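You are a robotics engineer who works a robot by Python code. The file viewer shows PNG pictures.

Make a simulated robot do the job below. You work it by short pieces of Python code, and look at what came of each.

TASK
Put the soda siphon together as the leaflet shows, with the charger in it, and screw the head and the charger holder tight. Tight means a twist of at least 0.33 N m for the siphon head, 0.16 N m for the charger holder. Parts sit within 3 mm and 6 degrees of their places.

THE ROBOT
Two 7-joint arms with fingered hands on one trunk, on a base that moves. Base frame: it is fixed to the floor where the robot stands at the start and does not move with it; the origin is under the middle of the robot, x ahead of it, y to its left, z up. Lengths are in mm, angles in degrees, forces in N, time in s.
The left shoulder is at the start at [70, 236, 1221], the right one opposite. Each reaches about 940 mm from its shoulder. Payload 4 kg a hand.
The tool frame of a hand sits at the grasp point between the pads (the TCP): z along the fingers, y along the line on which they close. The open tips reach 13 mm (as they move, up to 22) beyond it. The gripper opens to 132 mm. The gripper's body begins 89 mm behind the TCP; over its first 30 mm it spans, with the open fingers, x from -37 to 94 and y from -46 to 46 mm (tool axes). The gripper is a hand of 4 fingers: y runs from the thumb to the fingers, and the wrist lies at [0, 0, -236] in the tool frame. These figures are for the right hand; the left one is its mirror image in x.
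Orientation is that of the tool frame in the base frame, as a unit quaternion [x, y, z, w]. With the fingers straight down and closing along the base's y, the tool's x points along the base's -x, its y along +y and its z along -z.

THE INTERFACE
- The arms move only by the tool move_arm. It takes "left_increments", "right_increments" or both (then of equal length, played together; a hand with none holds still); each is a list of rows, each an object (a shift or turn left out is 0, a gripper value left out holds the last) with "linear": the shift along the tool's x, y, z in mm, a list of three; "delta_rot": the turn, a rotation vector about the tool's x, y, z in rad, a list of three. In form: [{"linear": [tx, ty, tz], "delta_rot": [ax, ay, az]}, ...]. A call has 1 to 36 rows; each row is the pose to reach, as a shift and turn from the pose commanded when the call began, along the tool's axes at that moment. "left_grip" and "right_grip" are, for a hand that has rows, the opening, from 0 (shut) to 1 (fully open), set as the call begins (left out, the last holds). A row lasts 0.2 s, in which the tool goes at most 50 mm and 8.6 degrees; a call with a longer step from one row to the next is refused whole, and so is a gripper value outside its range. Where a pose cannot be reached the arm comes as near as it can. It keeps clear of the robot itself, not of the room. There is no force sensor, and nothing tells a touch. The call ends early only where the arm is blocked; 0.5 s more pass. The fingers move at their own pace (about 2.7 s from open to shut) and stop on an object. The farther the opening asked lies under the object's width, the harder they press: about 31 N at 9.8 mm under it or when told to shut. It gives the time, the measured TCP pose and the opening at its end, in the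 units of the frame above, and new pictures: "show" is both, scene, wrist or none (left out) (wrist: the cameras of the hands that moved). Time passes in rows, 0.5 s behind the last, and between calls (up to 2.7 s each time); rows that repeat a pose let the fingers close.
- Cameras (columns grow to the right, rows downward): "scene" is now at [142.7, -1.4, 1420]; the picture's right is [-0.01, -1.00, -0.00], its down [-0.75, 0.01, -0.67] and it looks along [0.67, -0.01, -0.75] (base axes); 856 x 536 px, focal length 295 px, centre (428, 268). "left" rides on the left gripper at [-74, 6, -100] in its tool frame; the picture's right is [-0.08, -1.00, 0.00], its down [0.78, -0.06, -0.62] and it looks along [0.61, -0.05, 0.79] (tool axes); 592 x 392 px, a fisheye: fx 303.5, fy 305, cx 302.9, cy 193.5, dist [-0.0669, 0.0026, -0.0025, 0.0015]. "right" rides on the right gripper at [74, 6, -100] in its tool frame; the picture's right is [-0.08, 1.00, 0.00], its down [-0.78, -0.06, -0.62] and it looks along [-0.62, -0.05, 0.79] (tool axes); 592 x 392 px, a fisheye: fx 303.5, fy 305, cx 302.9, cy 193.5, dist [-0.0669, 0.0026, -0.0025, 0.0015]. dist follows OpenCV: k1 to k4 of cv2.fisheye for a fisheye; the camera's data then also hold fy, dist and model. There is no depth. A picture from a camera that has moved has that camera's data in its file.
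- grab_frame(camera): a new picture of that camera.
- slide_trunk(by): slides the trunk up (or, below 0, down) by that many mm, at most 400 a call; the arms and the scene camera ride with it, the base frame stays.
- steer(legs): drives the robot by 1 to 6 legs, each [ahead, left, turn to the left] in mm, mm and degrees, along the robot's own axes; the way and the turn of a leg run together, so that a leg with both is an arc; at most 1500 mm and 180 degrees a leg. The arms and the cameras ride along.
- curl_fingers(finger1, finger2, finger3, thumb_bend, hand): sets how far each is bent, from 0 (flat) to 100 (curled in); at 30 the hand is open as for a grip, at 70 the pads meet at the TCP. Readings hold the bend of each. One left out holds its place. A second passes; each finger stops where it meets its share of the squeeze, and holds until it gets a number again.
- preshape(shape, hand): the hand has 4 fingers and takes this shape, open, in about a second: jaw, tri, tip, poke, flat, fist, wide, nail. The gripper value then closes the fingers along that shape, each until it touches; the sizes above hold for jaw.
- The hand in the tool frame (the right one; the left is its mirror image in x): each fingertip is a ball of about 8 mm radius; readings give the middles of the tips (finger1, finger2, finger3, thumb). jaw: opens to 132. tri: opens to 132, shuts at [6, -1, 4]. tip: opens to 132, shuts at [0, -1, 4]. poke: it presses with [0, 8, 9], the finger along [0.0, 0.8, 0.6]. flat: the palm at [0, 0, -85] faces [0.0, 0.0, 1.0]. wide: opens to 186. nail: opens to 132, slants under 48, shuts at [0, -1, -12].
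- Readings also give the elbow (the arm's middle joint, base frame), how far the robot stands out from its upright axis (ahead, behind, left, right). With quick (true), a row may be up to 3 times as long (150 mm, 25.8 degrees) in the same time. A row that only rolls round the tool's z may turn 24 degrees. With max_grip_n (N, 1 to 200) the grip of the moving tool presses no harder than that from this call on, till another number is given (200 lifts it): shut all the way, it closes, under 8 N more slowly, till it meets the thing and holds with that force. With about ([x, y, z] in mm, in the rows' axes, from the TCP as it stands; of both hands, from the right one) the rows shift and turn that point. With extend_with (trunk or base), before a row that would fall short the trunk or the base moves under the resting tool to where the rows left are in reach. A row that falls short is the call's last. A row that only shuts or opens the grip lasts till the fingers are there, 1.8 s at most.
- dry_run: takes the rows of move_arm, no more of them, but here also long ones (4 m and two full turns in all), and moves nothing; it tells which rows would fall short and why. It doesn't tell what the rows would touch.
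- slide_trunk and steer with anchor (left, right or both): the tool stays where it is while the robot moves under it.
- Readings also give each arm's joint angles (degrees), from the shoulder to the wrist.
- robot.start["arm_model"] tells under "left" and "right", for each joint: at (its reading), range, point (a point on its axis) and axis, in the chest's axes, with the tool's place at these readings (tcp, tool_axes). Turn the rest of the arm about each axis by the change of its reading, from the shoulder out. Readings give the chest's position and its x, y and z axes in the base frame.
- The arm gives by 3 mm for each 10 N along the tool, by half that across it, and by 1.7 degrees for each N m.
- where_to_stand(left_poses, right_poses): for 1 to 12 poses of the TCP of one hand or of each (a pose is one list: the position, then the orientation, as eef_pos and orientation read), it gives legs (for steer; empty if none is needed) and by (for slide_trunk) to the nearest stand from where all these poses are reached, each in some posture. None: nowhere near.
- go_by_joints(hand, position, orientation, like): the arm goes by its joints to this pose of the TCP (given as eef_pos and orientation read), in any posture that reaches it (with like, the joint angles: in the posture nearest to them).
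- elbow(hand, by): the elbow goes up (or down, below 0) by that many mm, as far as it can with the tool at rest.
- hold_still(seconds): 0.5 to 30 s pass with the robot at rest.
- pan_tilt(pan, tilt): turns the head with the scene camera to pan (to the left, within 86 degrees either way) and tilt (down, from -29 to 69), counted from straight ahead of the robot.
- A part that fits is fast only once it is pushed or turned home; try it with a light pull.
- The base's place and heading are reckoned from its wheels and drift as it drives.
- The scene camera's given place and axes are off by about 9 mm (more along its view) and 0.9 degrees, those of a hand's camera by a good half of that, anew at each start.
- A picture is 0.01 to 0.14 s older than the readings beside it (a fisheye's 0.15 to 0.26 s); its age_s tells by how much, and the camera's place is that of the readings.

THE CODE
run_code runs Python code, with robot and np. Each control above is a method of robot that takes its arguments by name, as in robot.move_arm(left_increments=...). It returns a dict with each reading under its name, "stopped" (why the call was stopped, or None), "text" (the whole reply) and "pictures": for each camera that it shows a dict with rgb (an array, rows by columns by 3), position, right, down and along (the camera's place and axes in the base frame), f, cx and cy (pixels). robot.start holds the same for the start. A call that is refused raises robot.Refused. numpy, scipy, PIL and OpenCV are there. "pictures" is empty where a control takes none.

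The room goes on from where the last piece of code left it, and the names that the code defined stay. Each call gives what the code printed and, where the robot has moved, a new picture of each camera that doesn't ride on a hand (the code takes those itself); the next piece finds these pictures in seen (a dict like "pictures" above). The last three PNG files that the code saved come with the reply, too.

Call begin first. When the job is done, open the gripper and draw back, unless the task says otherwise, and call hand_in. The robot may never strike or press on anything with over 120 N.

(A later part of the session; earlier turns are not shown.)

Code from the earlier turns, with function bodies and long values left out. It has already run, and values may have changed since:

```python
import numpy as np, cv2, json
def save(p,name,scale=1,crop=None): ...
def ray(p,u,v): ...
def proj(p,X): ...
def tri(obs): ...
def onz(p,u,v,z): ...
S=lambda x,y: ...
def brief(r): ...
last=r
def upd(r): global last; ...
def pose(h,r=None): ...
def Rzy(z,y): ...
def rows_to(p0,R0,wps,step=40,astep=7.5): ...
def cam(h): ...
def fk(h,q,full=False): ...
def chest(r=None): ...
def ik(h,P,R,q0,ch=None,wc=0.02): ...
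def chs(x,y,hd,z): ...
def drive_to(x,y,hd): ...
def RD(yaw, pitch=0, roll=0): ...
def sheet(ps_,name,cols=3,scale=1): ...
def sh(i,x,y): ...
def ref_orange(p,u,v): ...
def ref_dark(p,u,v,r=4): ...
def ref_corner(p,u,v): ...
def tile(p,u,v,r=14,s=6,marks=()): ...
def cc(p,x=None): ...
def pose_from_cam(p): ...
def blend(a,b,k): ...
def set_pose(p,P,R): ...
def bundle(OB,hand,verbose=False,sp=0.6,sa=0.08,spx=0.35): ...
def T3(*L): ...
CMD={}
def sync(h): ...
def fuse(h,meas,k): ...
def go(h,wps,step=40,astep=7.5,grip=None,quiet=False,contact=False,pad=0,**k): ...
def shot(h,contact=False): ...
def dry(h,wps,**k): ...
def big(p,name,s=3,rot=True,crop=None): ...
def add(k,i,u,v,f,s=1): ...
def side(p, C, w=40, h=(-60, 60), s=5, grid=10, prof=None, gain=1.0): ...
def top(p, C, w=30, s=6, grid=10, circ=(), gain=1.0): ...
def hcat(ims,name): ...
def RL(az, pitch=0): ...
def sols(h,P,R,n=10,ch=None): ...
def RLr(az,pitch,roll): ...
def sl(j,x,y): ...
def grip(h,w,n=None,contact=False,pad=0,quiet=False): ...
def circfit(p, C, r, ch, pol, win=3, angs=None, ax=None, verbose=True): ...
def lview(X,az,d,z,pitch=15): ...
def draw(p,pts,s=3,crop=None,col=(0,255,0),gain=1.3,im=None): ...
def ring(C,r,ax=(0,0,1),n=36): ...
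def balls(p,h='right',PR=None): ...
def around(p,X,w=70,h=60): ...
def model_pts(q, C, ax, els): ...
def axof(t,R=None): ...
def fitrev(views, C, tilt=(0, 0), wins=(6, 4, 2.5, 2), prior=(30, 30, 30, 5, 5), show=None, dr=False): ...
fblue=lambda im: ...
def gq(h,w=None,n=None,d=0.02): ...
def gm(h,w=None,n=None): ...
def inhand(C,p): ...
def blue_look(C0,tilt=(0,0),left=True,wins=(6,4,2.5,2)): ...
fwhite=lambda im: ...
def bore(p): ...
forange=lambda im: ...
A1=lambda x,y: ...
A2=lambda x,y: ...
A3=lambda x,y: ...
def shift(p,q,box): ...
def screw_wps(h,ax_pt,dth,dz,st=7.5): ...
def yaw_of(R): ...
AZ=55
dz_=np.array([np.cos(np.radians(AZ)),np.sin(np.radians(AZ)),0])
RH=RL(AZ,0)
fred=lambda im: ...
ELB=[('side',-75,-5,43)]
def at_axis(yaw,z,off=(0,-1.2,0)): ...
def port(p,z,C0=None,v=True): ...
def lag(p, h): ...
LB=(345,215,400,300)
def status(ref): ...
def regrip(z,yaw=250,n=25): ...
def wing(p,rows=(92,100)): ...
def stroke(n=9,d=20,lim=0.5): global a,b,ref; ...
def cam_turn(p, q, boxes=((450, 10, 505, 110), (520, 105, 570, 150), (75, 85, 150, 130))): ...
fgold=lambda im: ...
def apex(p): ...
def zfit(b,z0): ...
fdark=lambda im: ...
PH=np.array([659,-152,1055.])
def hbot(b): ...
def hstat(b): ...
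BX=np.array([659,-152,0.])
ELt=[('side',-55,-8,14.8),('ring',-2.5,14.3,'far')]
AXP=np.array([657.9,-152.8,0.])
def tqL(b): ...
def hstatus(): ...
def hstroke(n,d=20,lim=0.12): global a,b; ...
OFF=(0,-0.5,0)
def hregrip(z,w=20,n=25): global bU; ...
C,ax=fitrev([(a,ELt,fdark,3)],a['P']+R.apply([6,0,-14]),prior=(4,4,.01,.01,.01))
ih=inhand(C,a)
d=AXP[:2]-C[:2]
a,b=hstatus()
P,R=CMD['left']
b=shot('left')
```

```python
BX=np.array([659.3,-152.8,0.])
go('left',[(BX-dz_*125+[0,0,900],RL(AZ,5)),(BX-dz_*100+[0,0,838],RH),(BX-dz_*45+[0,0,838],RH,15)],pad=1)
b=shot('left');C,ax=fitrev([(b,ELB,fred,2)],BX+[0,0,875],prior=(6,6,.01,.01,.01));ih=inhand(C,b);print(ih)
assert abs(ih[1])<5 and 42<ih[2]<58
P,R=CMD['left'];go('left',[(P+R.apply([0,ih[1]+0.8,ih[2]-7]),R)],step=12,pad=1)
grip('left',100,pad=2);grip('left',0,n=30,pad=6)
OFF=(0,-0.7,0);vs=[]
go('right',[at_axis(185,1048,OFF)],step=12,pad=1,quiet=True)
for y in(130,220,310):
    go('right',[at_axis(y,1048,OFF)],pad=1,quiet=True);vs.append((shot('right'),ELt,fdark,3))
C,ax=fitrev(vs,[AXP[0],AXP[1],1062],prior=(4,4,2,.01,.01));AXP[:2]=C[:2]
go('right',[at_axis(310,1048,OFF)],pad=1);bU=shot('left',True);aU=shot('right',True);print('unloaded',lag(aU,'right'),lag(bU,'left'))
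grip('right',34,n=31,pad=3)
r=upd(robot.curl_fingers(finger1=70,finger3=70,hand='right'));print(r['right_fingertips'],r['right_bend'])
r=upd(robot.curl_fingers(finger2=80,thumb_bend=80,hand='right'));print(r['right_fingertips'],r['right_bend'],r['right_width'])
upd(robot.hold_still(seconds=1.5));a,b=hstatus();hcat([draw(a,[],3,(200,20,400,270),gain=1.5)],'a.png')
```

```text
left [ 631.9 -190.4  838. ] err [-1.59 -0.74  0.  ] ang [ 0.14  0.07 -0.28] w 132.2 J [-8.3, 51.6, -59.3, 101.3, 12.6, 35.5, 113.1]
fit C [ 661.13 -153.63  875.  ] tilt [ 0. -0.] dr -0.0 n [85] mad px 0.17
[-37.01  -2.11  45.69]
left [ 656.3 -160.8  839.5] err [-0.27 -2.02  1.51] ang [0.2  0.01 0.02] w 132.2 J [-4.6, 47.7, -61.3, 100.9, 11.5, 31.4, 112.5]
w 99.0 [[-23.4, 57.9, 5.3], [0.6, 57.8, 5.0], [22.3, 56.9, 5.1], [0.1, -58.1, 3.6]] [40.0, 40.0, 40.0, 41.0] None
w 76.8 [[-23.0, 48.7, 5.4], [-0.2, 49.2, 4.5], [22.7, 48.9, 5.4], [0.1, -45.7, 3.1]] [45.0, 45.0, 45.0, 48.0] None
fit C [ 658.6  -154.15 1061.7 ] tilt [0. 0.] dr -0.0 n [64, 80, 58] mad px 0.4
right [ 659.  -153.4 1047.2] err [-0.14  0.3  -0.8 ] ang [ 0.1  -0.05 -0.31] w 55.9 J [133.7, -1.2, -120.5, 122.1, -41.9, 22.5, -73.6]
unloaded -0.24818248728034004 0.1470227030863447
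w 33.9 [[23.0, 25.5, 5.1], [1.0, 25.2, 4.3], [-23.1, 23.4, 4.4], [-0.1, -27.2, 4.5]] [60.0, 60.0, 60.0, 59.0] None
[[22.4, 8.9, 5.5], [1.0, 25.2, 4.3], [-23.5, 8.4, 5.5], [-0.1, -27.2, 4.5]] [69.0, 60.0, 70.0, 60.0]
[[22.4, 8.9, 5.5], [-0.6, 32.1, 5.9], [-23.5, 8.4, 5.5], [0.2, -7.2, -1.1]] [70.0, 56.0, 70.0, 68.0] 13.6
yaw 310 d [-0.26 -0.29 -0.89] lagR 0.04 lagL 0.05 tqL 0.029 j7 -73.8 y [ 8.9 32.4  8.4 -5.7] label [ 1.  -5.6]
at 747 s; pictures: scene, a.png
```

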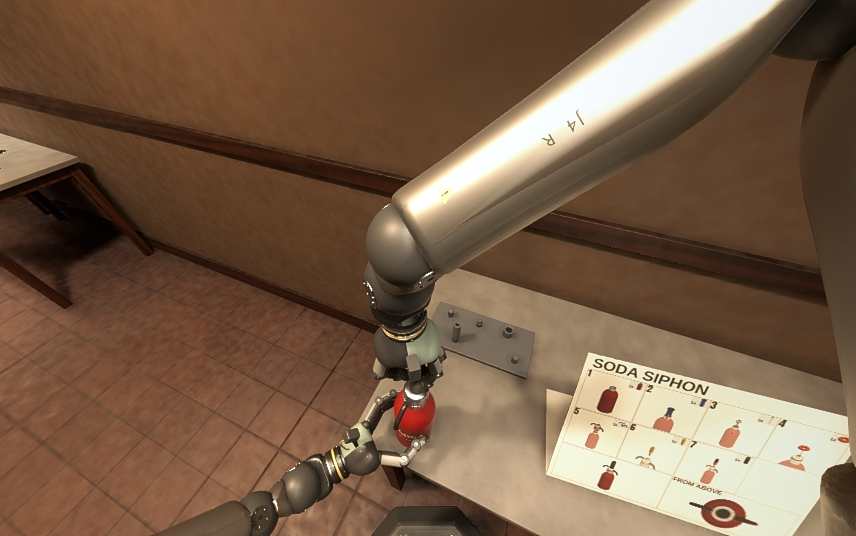

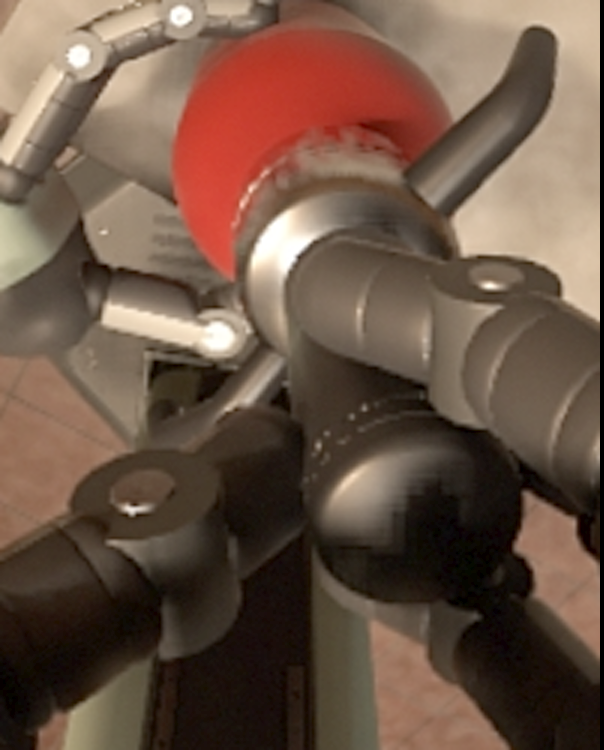

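```python
P,R=CMD['right']
go('right',[(P+R.apply([0,-13.5,0]),R)],step=2.5,pad=2,contact=True);a,b=hstatus();print(last['right_fingertips'],last['right_bend'])
upd(robot.hold_still(seconds=2));a,b=hstatus();print(last['right_fingertips'],last['right_bend'])
hcat([draw(a,[],3,(200,20,400,270),gain=1.5),draw(bU,[],1.2),draw(b,[],1.2)],'a.png')
```

```text
right [ 648.7 -161.  1047.5] err [-0.07  1.32 -0.38] ang [ 0.3  -0.39 -0.01] w 12.4 J [133.4, -3.3, -119.4, 120.5, -42.4, 23.1, -72.9]
yaw 310 d [-0.12  0.89 -0.27] lagR 0.04 lagL 0.11 tqL -0.017 j7 -72.9 y [ 8.9 35.1  8.4 -3.6] label [ 0.2 -2.4]
[[22.4, 8.9, 5.5], [0.1, 35.1, 6.8], [-23.5, 8.4, 5.5], [0.1, -3.6, -2.6]] [70.0, 54.0, 70.0, 68.0]
yaw 310 d [-0.13  0.83 -0.17] lagR 0.04 lagL 0.13 tqL -0.017 j7 -72.9 y [ 8.9 35.1  8.4 -3.6] label [ 0.2 -2.2]
[[22.4, 8.9, 5.5], [0.1, 35.1, 6.8], [-23.5, 8.4, 5.5], [0.1, -3.6, -2.6]] [70.0, 54.0, 70.0, 68.0]
at 751 s; pictures: scene
```

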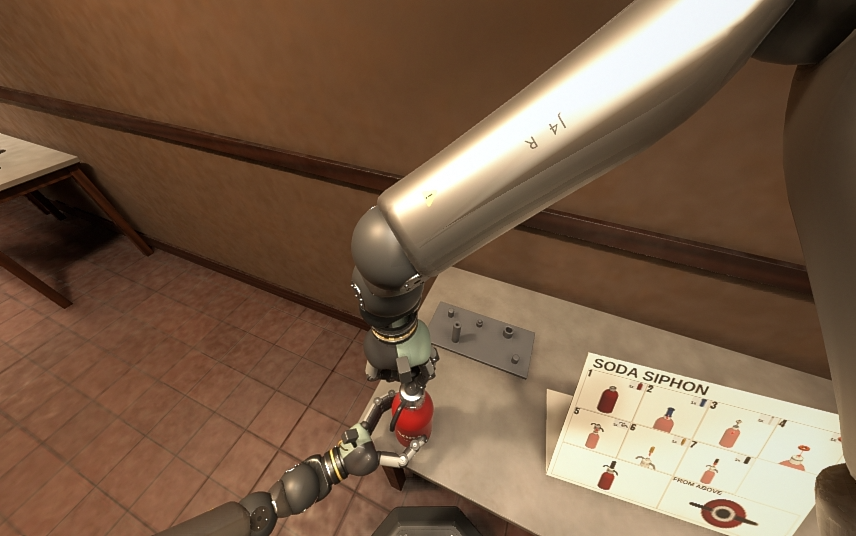

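```python
grip('right',76,pad=4);a,b=hstatus()
go('right',[at_axis(310,1048,OFF)],step=5,pad=1)
grip('left',104,pad=4);b=shot('left');C,ax=fitrev([(b,ELB,fred,2)],BX+[0,0,875],prior=(6,6,.01,.01,.01));print(inhand(C,b))
a=shot('right');C1,ax=fitrev([(a,ELt,fdark,3)],[AXP[0],AXP[1],1062],prior=(4,4,.01,.01,.01))
hcat([draw(a,[],3,(200,20,400,270),gain=1.5),draw(b,[],1.5)],'c.png')
```

```text
w 77.0 [[23.0, 46.3, 5.0], [0.9, 47.6, 5.4], [-23.7, 46.1, 5.1], [-0.6, -47.5, 3.8]] [47.0, 47.0, 47.0, 47.0] None
yaw 310 d [-0.11  1.71  0.02] lagR 0.03 lagL 0.15 tqL 0.041 j7 -73.1 y [ 46.3  47.6  46.1 -47.5] label [-0.6 -0.4]
right [ 659.8 -151.7 1048.6] err [0.66 2.   0.6 ] ang [-0.06  0.15 -0.05] w 76.9 J [133.5, -0.7, -120.4, 122.4, -42.0, 22.2, -74.3]
w 105.0 [[-22.5, 59.5, 6.4], [0.1, 60.0, 5.3], [23.7, 60.7, 4.8], [-0.6, -62.0, 3.0]] [38.0, 38.0, 38.0, 38.0] None
fit C [ 659.44 -154.51  875.  ] tilt [ 0. -0.] dr -0.0 n [88] mad px 0.19
[-36.73   0.75   5.56]
fit C [ 657.49 -154.51 1062.  ] tilt [0. 0.] dr 0.0 n [59] mad px 0.42
at 758 s; pictures: scene, c.png
```

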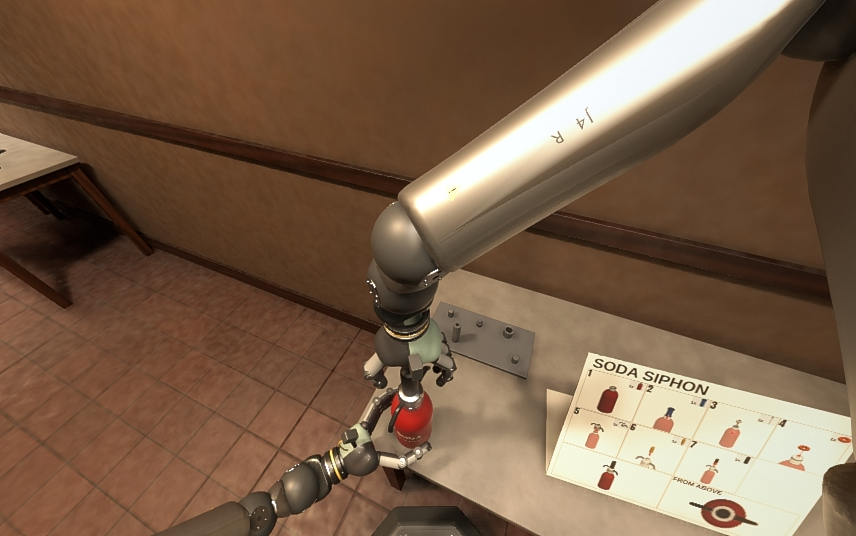

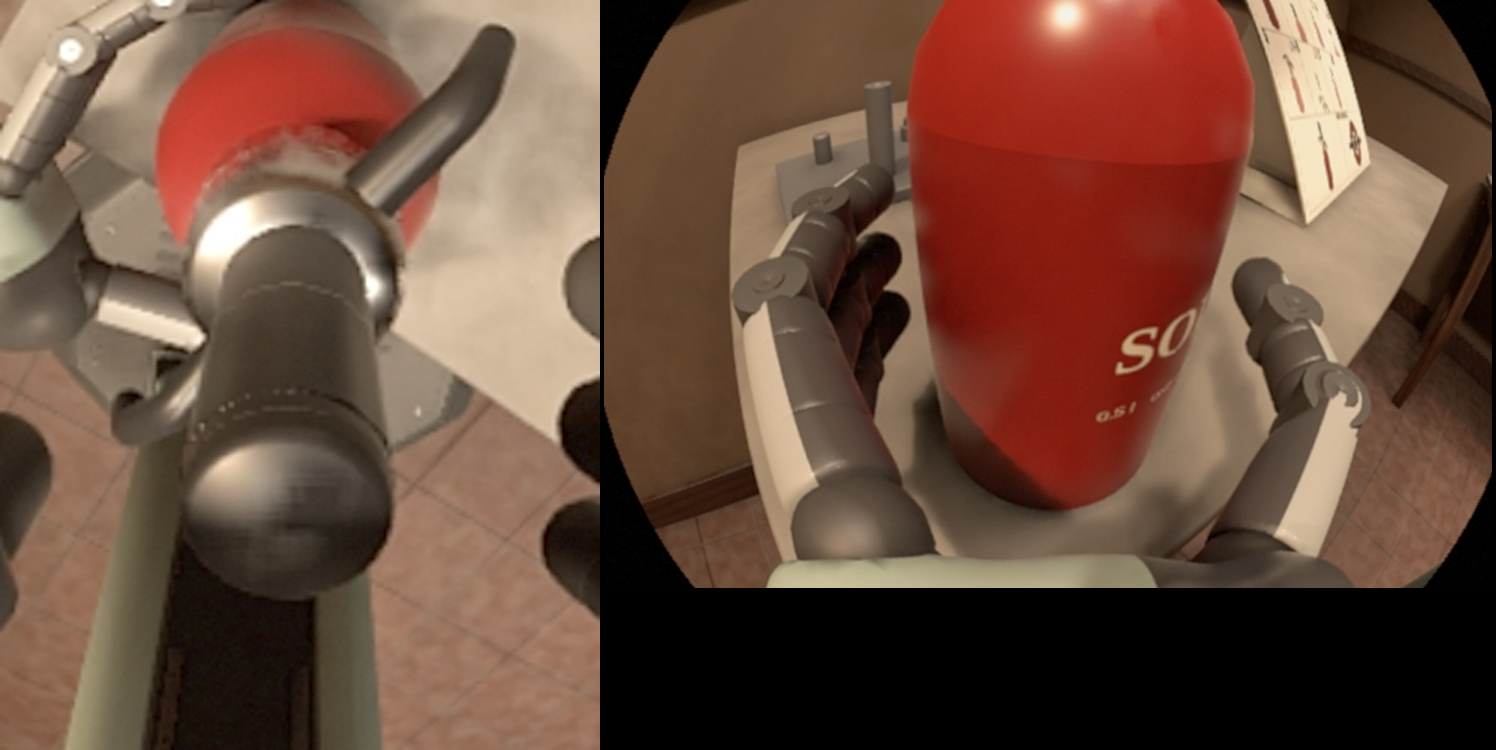

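```python
P,R=CMD['left'];go('left',[(P+R.apply([0,1.2,0]),R)],pad=1,quiet=True);grip('left',0,n=30,pad=6)
upd(robot.preshape(shape='tip',hand='right'));vs=[]
for y in(220,130,220,310):
    go('right',[at_axis(y,1048,OFF)],pad=1,quiet=True);vs.append((shot('right'),ELt,fdark,3))
C,ax=fitrev(vs,[AXP[0],AXP[1],1062],prior=(4,4,2,.01,.01));AXP[:2]=C[:2]
go('right',[at_axis(310,1048,OFF)],pad=1);bU=shot('left',True);aU=shot('right',True);print('unloaded',lag(aU,'right'),lag(bU,'left'))
def hin(a):
    C,ax=fitrev([(a,ELt,fdark,3)],[AXP[0],AXP[1],1062],prior=(5,5,.01,.01,.01));return inhand(C,a)
print(hin(aU))
grip('right',40,n=25,pad=3);grip('right',0,n=25,pad=4);a,b=hstatus();print(hin(a))
upd(robot.hold_still(seconds=1.5));a,b=hstatus();print(hin(a),last['right_fingertips']);hcat([draw(a,[],3,(200,20,400,270),gain=1.5)],'a.png')
```

```text
w 76.6 [[-23.2, 46.6, 4.7], [0.0, 46.8, 5.1], [22.6, 46.2, 5.3], [-0.4, -47.7, 3.2]] [46.0, 46.0, 46.0, 48.0] None
fit C [ 658.72 -154.93 1061.4 ] tilt [0. 0.] dr -0.0 n [75, 57, 77, 56] mad px 0.66
right [ 660.3 -153.7 1047.9] err [ 1.05  0.78 -0.1 ] ang [-0.1   0.05 -0.31] w 131.5 J [133.9, -1.0, -120.4, 122.3, -41.7, 22.6, -73.5]
unloaded -0.25671040616142315 0.15658078745555853
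fit C [ 659.12 -154.63 1062.  ] tilt [0. 0.] dr 0.0 n [53] mad px 0.48
[  0.39  -0.65 -14.08]
w 40.4 [[23.9, 101.7, -11.9], [-0.5, 28.7, 5.7], [-22.7, 102.1, -10.9], [-0.4, -30.0, 3.9]] [1.0, 58.0, 1.0, 58.0] None
w 23.5 [[24.0, 85.5, 1.0], [0.0, 18.5, 5.2], [-22.9, 83.0, 0.9], [-0.1, -20.2, 3.3]] [18.0, 64.0, 21.0, 63.0] None
yaw 310 d [ 0.46 -0.19 -0.57] lagR -0.35 lagL 0.12 tqL -0.000 j7 -73.4 y [ 85.5  18.5  83.  -20.2] label [0. 0.]
fit C [ 659.27 -154.29 1062.  ] tilt [-0. -0.] dr -0.0 n [43] mad px 0.45
[  0.54  -0.29 -14.58]
yaw 310 d [ 0.46 -0.13 -0.57] lagR -0.34 lagL 0.16 tqL -0.000 j7 -73.4 y [ 85.5  18.5  77.1 -20.2] label [0. 0.]
fit C [ 659.29 -154.32 1062.  ] tilt [-0. -0.] dr -0.0 n [41] mad px 0.43
[  0.46  -0.33 -14.58] [[24.0, 85.5, 1.0], [0.0, 18.5, 5.2], [-23.1, 77.1, 4.2], [-0.1, -20.2, 3.3]]
at 781 s; pictures: scene, a.png
```

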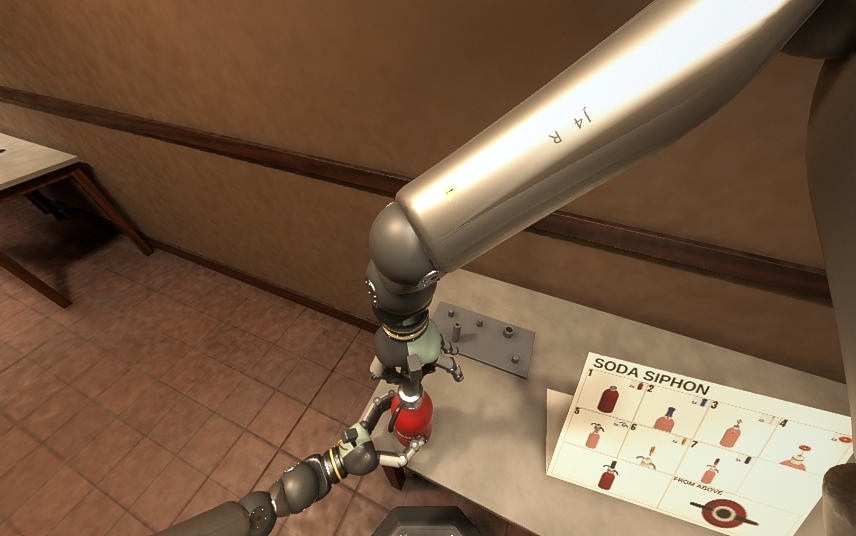

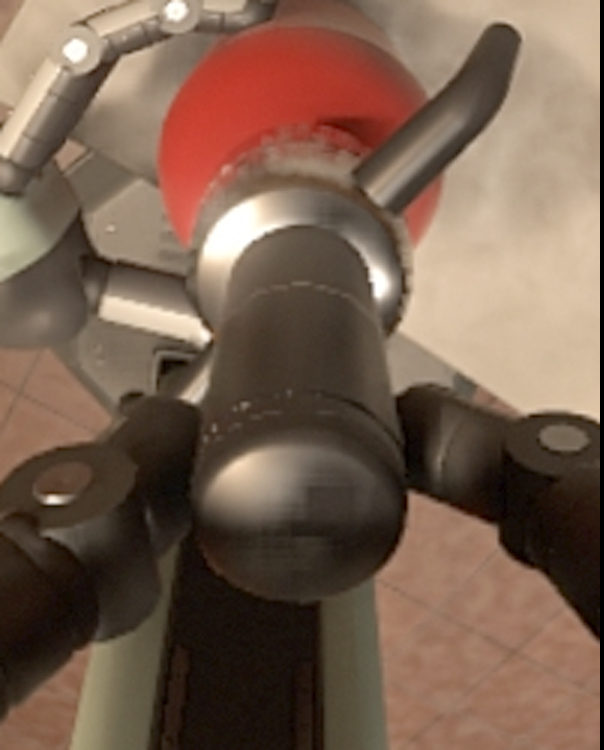

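```python
import io,contextlib
def hinq(a):
    with contextlib.redirect_stdout(io.StringIO()): return hin(a)
ims=[]
for i in range(14):
    go('right',screw_wps('right',AXP,-8,-0.04,4),astep=8,pad=1,contact=True,quiet=True);a,b=hstatus();ih=hinq(a);print('      in hand',ih[:2])
    ims.append(draw(a,[],1,(210,0,400,250)))
    if tqL(b)>0.27 or lag(b,'left')<-0.38 or abs(ih[0])>2.6 or abs(shift(bU,b,LB)[0])>4: break
hcat(ims[-9:],'a.png')
```

```text
yaw 302 d [ 0.23  0.99 -0.17] lagR 0.31 lagL -0.13 tqL 0.184 j7 -66.2 y [ 85.5  18.5  77.1 -20.2] label [-0.6  0. ]
      in hand [ 1.2  -0.91]
yaw 294 d [-0.33  1.27 -0.31] lagR 0.51 lagL -0.33 tqL 0.261 j7 -58.9 y [ 85.5  18.5  77.1 -20.2] label [-0.8  0. ]
      in hand [-1.96 -0.66]
yaw 286 d [ 0.2   0.76 -0.03] lagR 0.59 lagL -0.55 tqL 0.318 j7 -51.0 y [ 85.5  18.5  77.1 -20.2] label [-0.8  0. ]
      in hand [ 0.21 -0.89]
at 784 s; pictures: scene, a.png
```

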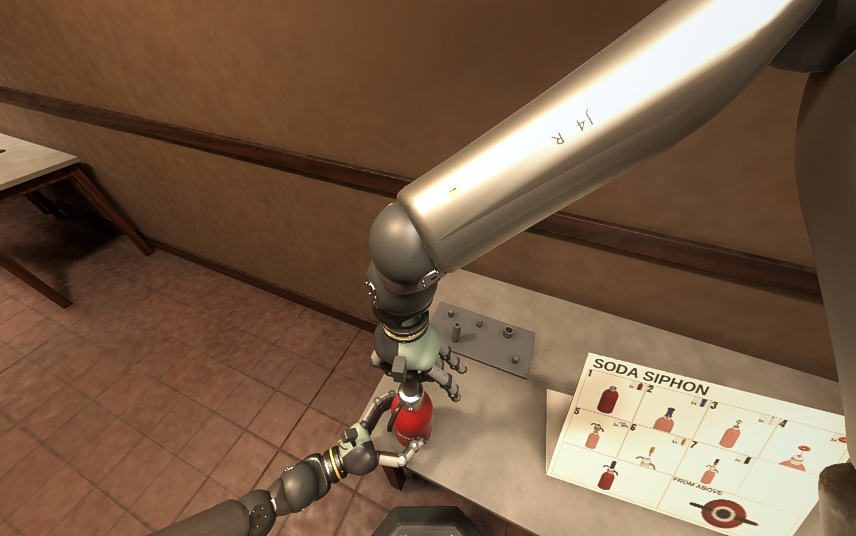

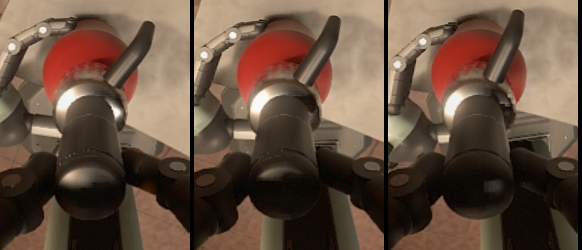

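```python
print(CMD['right'][0], CMD['left'][0], AXP)
try:
    hstatus()
except Exception as e: print('err',e)
r=go('right',screw_wps('right',AXP,2,0.5,3),astep=8,pad=1,contact=True)
r=grip('right',70,pad=3,contact=True)
try:
    hstatus()
except Exception as e: print('err',e)
print(r['text'] if isinstance(r,dict) and 'text' in r else r)
```

```text
[ 659.58 -154.69 1047.87] [ 655.64 -158.46  838.13] [ 658.72 -154.93    0.  ]
yaw 286 d [ 0.2   0.76 -0.03] lagR 0.59 lagL -0.55 tqL 0.318 j7 -51.0 y [ 85.5  18.5  77.1 -20.2] label [-0.8  0. ]
right [ 659.5 -153.7 1047.7] err [-0.07  0.96 -0.67] ang [-0.03 -0.27  0.44] w 23.0 J [132.2, -0.4, -118.9, 122.0, -44.5, 22.2, -52.8]
w 69.4 [[22.9, 102.5, -12.4], [0.1, 43.4, 5.4], [-22.8, 99.0, -8.6], [0.0, -44.4, 3.8]] [1.0, 49.0, 3.0, 49.0] None
yaw 288 d [ 0.19 -0.32  0.85] lagR -0.09 lagL -0.07 tqL 0.136 j7 -52.5 y [102.5  43.4  99.  -44.4] label [-0.4  0.2]
clock: 787.8
left_eef_pos: [655.5, -158.6, 837.7]
left_orientation: [-0.325, 0.627, 0.327, 0.628]
left_width: 76.5
left_shape: jaw
left_bend: [46.0, 46.0, 46.0, 48.0]
left_fingertips: [[-23.2, 46.6, 4.7], [0.0, 46.8, 5.1], [22.6, 46.2, 5.3], [-0.4, -47.7, 3.2]]
left_joint angles: [-4.4, 47.6, -61.3, 100.5, 11.3, 31.6, 112.6]
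left_elbow: [381.6, -604.7, 1057.1]
right_eef_pos: [660.3, -153.9, 1049.1]
right_orientation: [0.589, 0.808, 0.0, 0.001]
right_width: 69.4
right_shape: tip
right_bend: [1.0, 49.0, 3.0, 49.0]
right_fingertips: [[22.9, 102.5, -12.4], [0.1, 43.4, 5.4], [-22.8, 99.0, -8.6], [0.0, -44.4, 3.8]]
right_joint angles: [132.2, -0.3, -118.8, 121.9, -44.5, 22.3, -52.5]
right_elbow: [883.4, -71.0, 1532.1]
right joints allow a turn about the tool's z of: [230.0, -130.0]
trunk travel left (down, up): [-789.0, 151.0]
robot x, y, heading: [837.7, -463.3, 115.4]
stands out: [457.0, 288.0, 557.0, 302.0]
chest position: [838.0, -460.6, 1309.6]
chest axes: [[-0.424, 0.9057, -0.0022], [-0.9057, -0.424, -0.0013], [-0.0021, 0.0014, 1.0]]
head pan, tilt: [-0.1, 45.0]
at 788 s; pictures: scene
```

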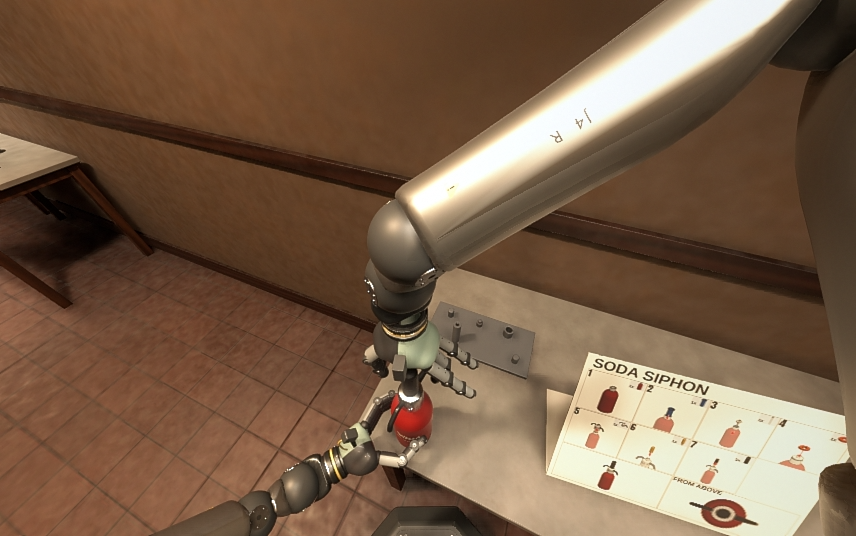

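```python
P,R=CMD['right']
r=go('right',[(np.array([P[0],P[1],1130.]),R,15)],pad=1)
print(r['right_eef_pos'])
b=shot('left'); a=shot('right')
from PIL import Image
hcat([b['rgb'],a['rgb']],'a.png') if False else None
Image.fromarray(np.hstack([np.asarray(b['rgb']),np.asarray(a['rgb'])]).astype(np.uint8)).save('a.png')
```

```text
right [ 660.1 -153.6 1130.6] err [0.53 1.06 0.6 ] ang [ 0.01 -0.01 -0.13] w 69.4 J [141.0, 4.8, -113.1, 121.3, -47.1, 34.3, -53.5]
[660.1, -153.6, 1130.6]
at 790 s; pictures: scene, a.png
```

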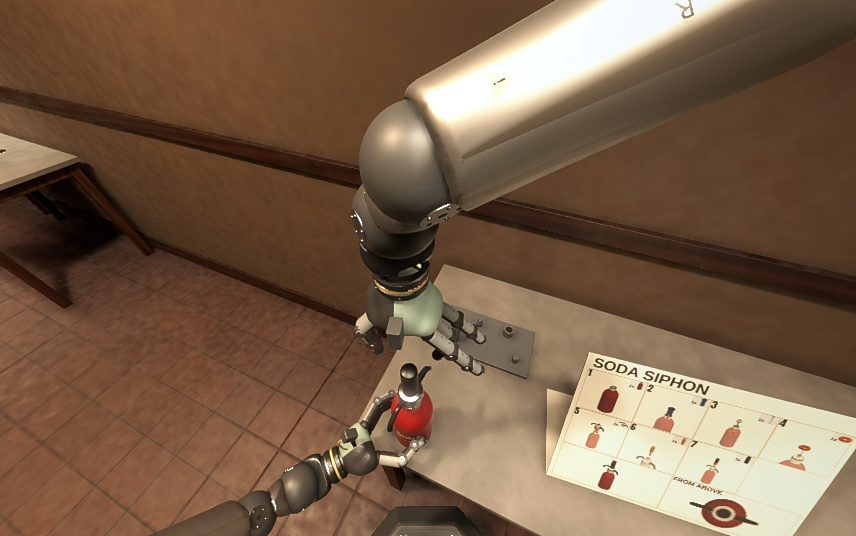

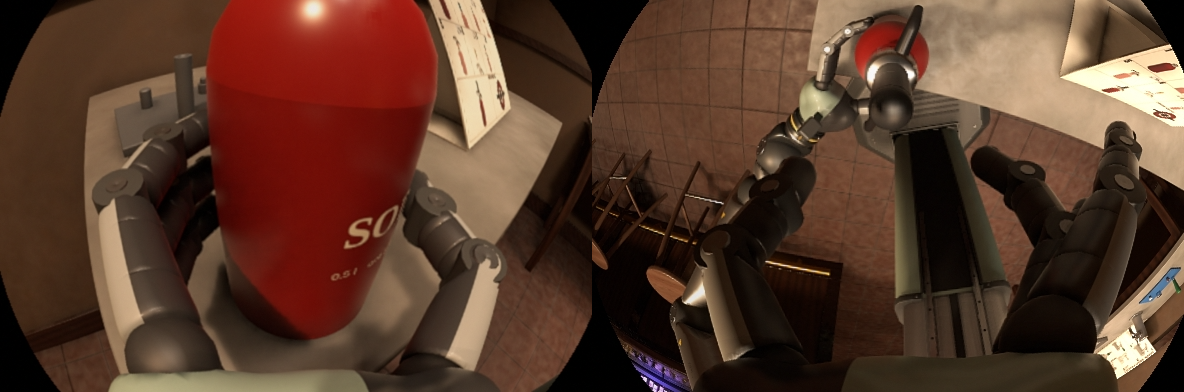

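```python
P,R=CMD['right']
r=go('right',[(np.array([760.,-60.,1170.]),R,25)],pad=1)
r=grip('left',132,pad=6)
print(r['left_width'],r['left_fingertips'],r['left_eef_pos'])
b=shot('left')
Image.fromarray(np.asarray(b['rgb']).astype(np.uint8)).save('a.png')
```

```text
right [ 759.4  -61.2 1168.8] err [-0.6 -1.2 -1.2] ang [-0.16 -0.01 -0.02] w 69.4 J [148.2, 23.6, -123.3, 126.4, -53.4, 38.6, -73.2]
w 132.0 [[-23.2, 73.6, 5.4], [-0.6, 73.7, 5.0], [22.5, 73.4, 6.7], [0.1, -76.1, 3.6]] [30.0, 30.0, 29.0, 27.0] None
132.0 [[-23.2, 73.6, 5.4], [-0.6, 73.7, 5.0], [22.5, 73.4, 6.7], [0.1, -76.1, 3.6]] [655.7, -158.3, 838.0]
at 795 s; pictures: scene, a.png
```

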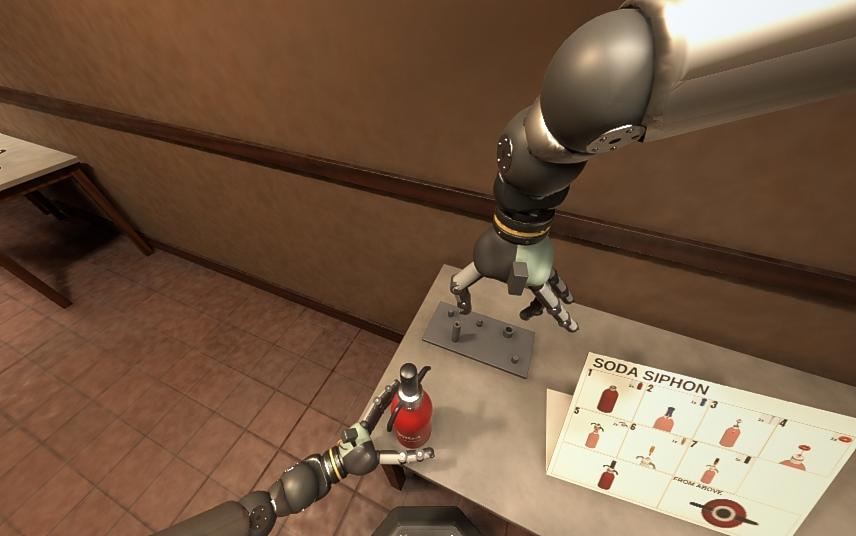

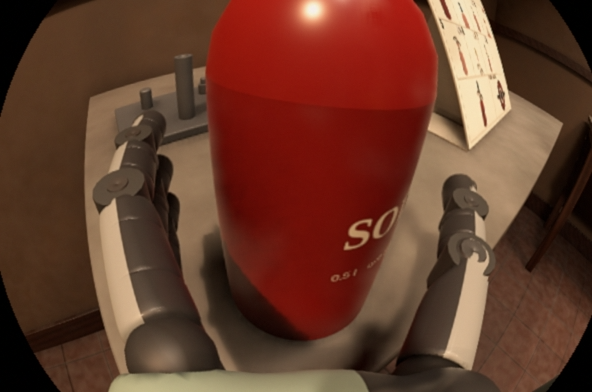

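```python
P,R=CMD['left']
r=go('left',[(P+R.apply([0,0,-95]),R,20),(BX-dz_*125+[0,0,900],RL(AZ,5)),lview(PH,65,235,1035,15)],pad=2)
b=shot('left')
hcat([side(b,PH,80,(-305,25),3,gain=1.6)],'a.png')
Image.fromarray(np.asarray(b['rgb']).astype(np.uint8)).save('b.png')
```

```text
left [ 614.8 -261.6  990.7] err [0.76 1.02 1.3 ] ang [-0.01 -0.04  0.13] w 132.0 J [-27.9, 63.6, -55.3, 122.7, 36.0, 42.8, 113.4]
at 797 s; pictures: scene, a.png, b.png
```

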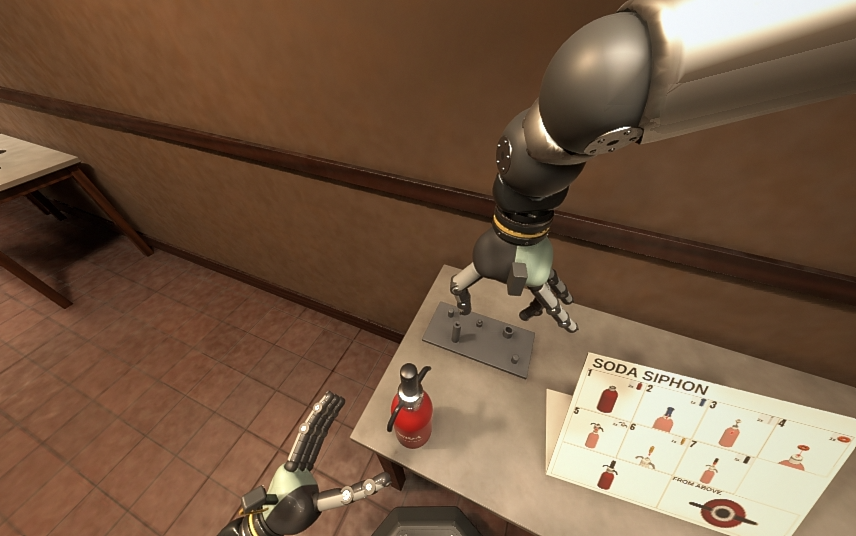

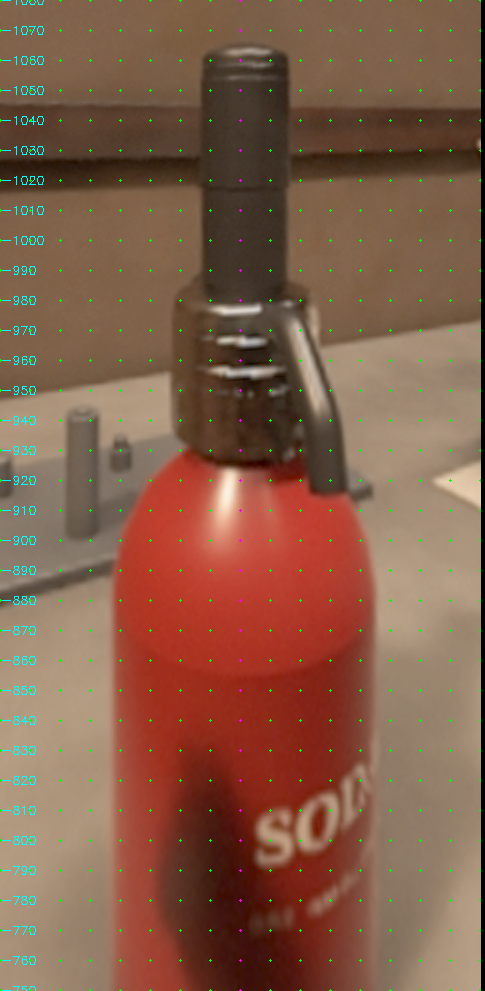

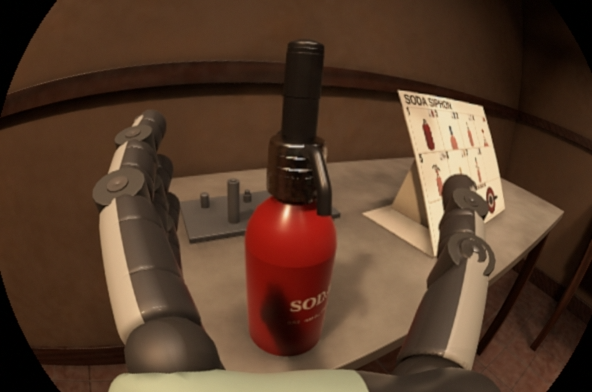

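```python
P,R=CMD['left']
r=go('left',[(P+R.apply([0,0,-70]),R,20)],pad=1)
r=grip('right',132,pad=4)
r=robot.hold_still(seconds=2)
g=robot.grab_frame(camera='scene')
p=g['pictures']['scene']
im=Image.fromarray(np.asarray(p['rgb']).astype(np.uint8))
im.crop((530,340,856,536)).resize((326*4,196*4),Image.LANCZOS).save('a.png')
im.crop((340,280,560,480)).resize((220*4,200*4),Image.LANCZOS).save('b.png')
print(r['left_eef_pos'],r['right_eef_pos'],r['left_width'],r['right_width'])
```

```text
left [ 586.7 -323.2  969.5] err [ 1.16  0.46 -2.07] ang [ 0.04 -0.12  0.12] w 132.0 J [-34.4, 67.2, -56.2, 116.8, 46.4, 53.1, 119.5]
w 131.9 [[22.9, 102.5, -12.4], [-0.6, 73.4, 4.2], [-22.8, 99.0, -8.6], [1.0, -76.1, 4.5]] [1.0, 30.0, 3.0, 28.0] None
[586.8, -323.2, 969.8] [759.8, -61.2, 1169.0] 132.0 131.9
at 803 s; pictures: scene, a.png, b.png
```

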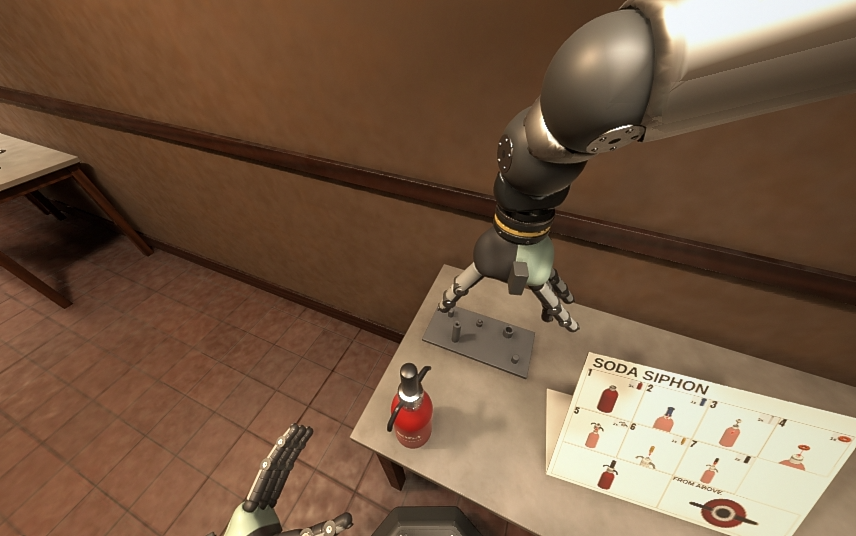

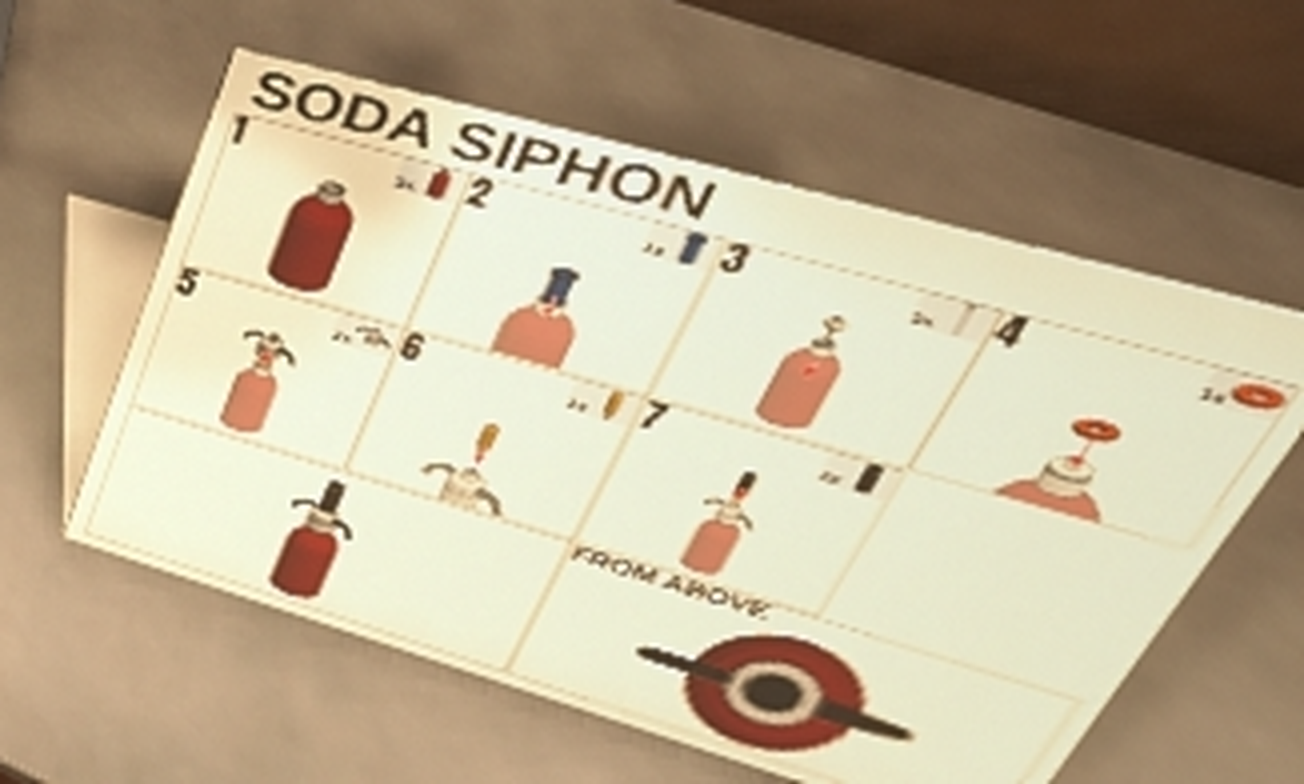

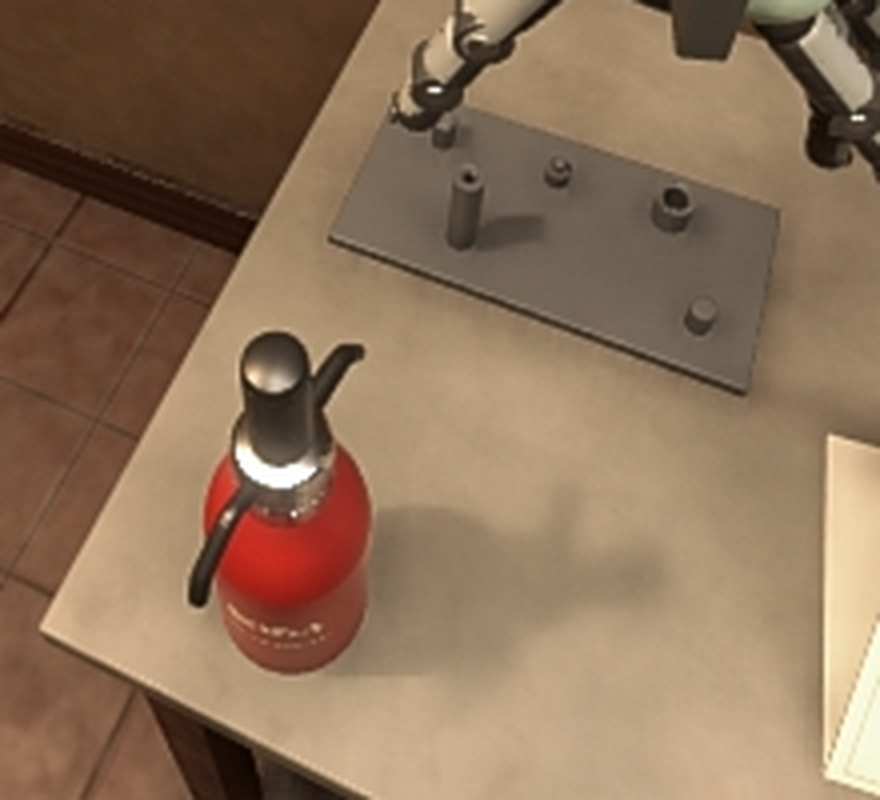

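Request:
hand_in()

```text
Handed in.
```

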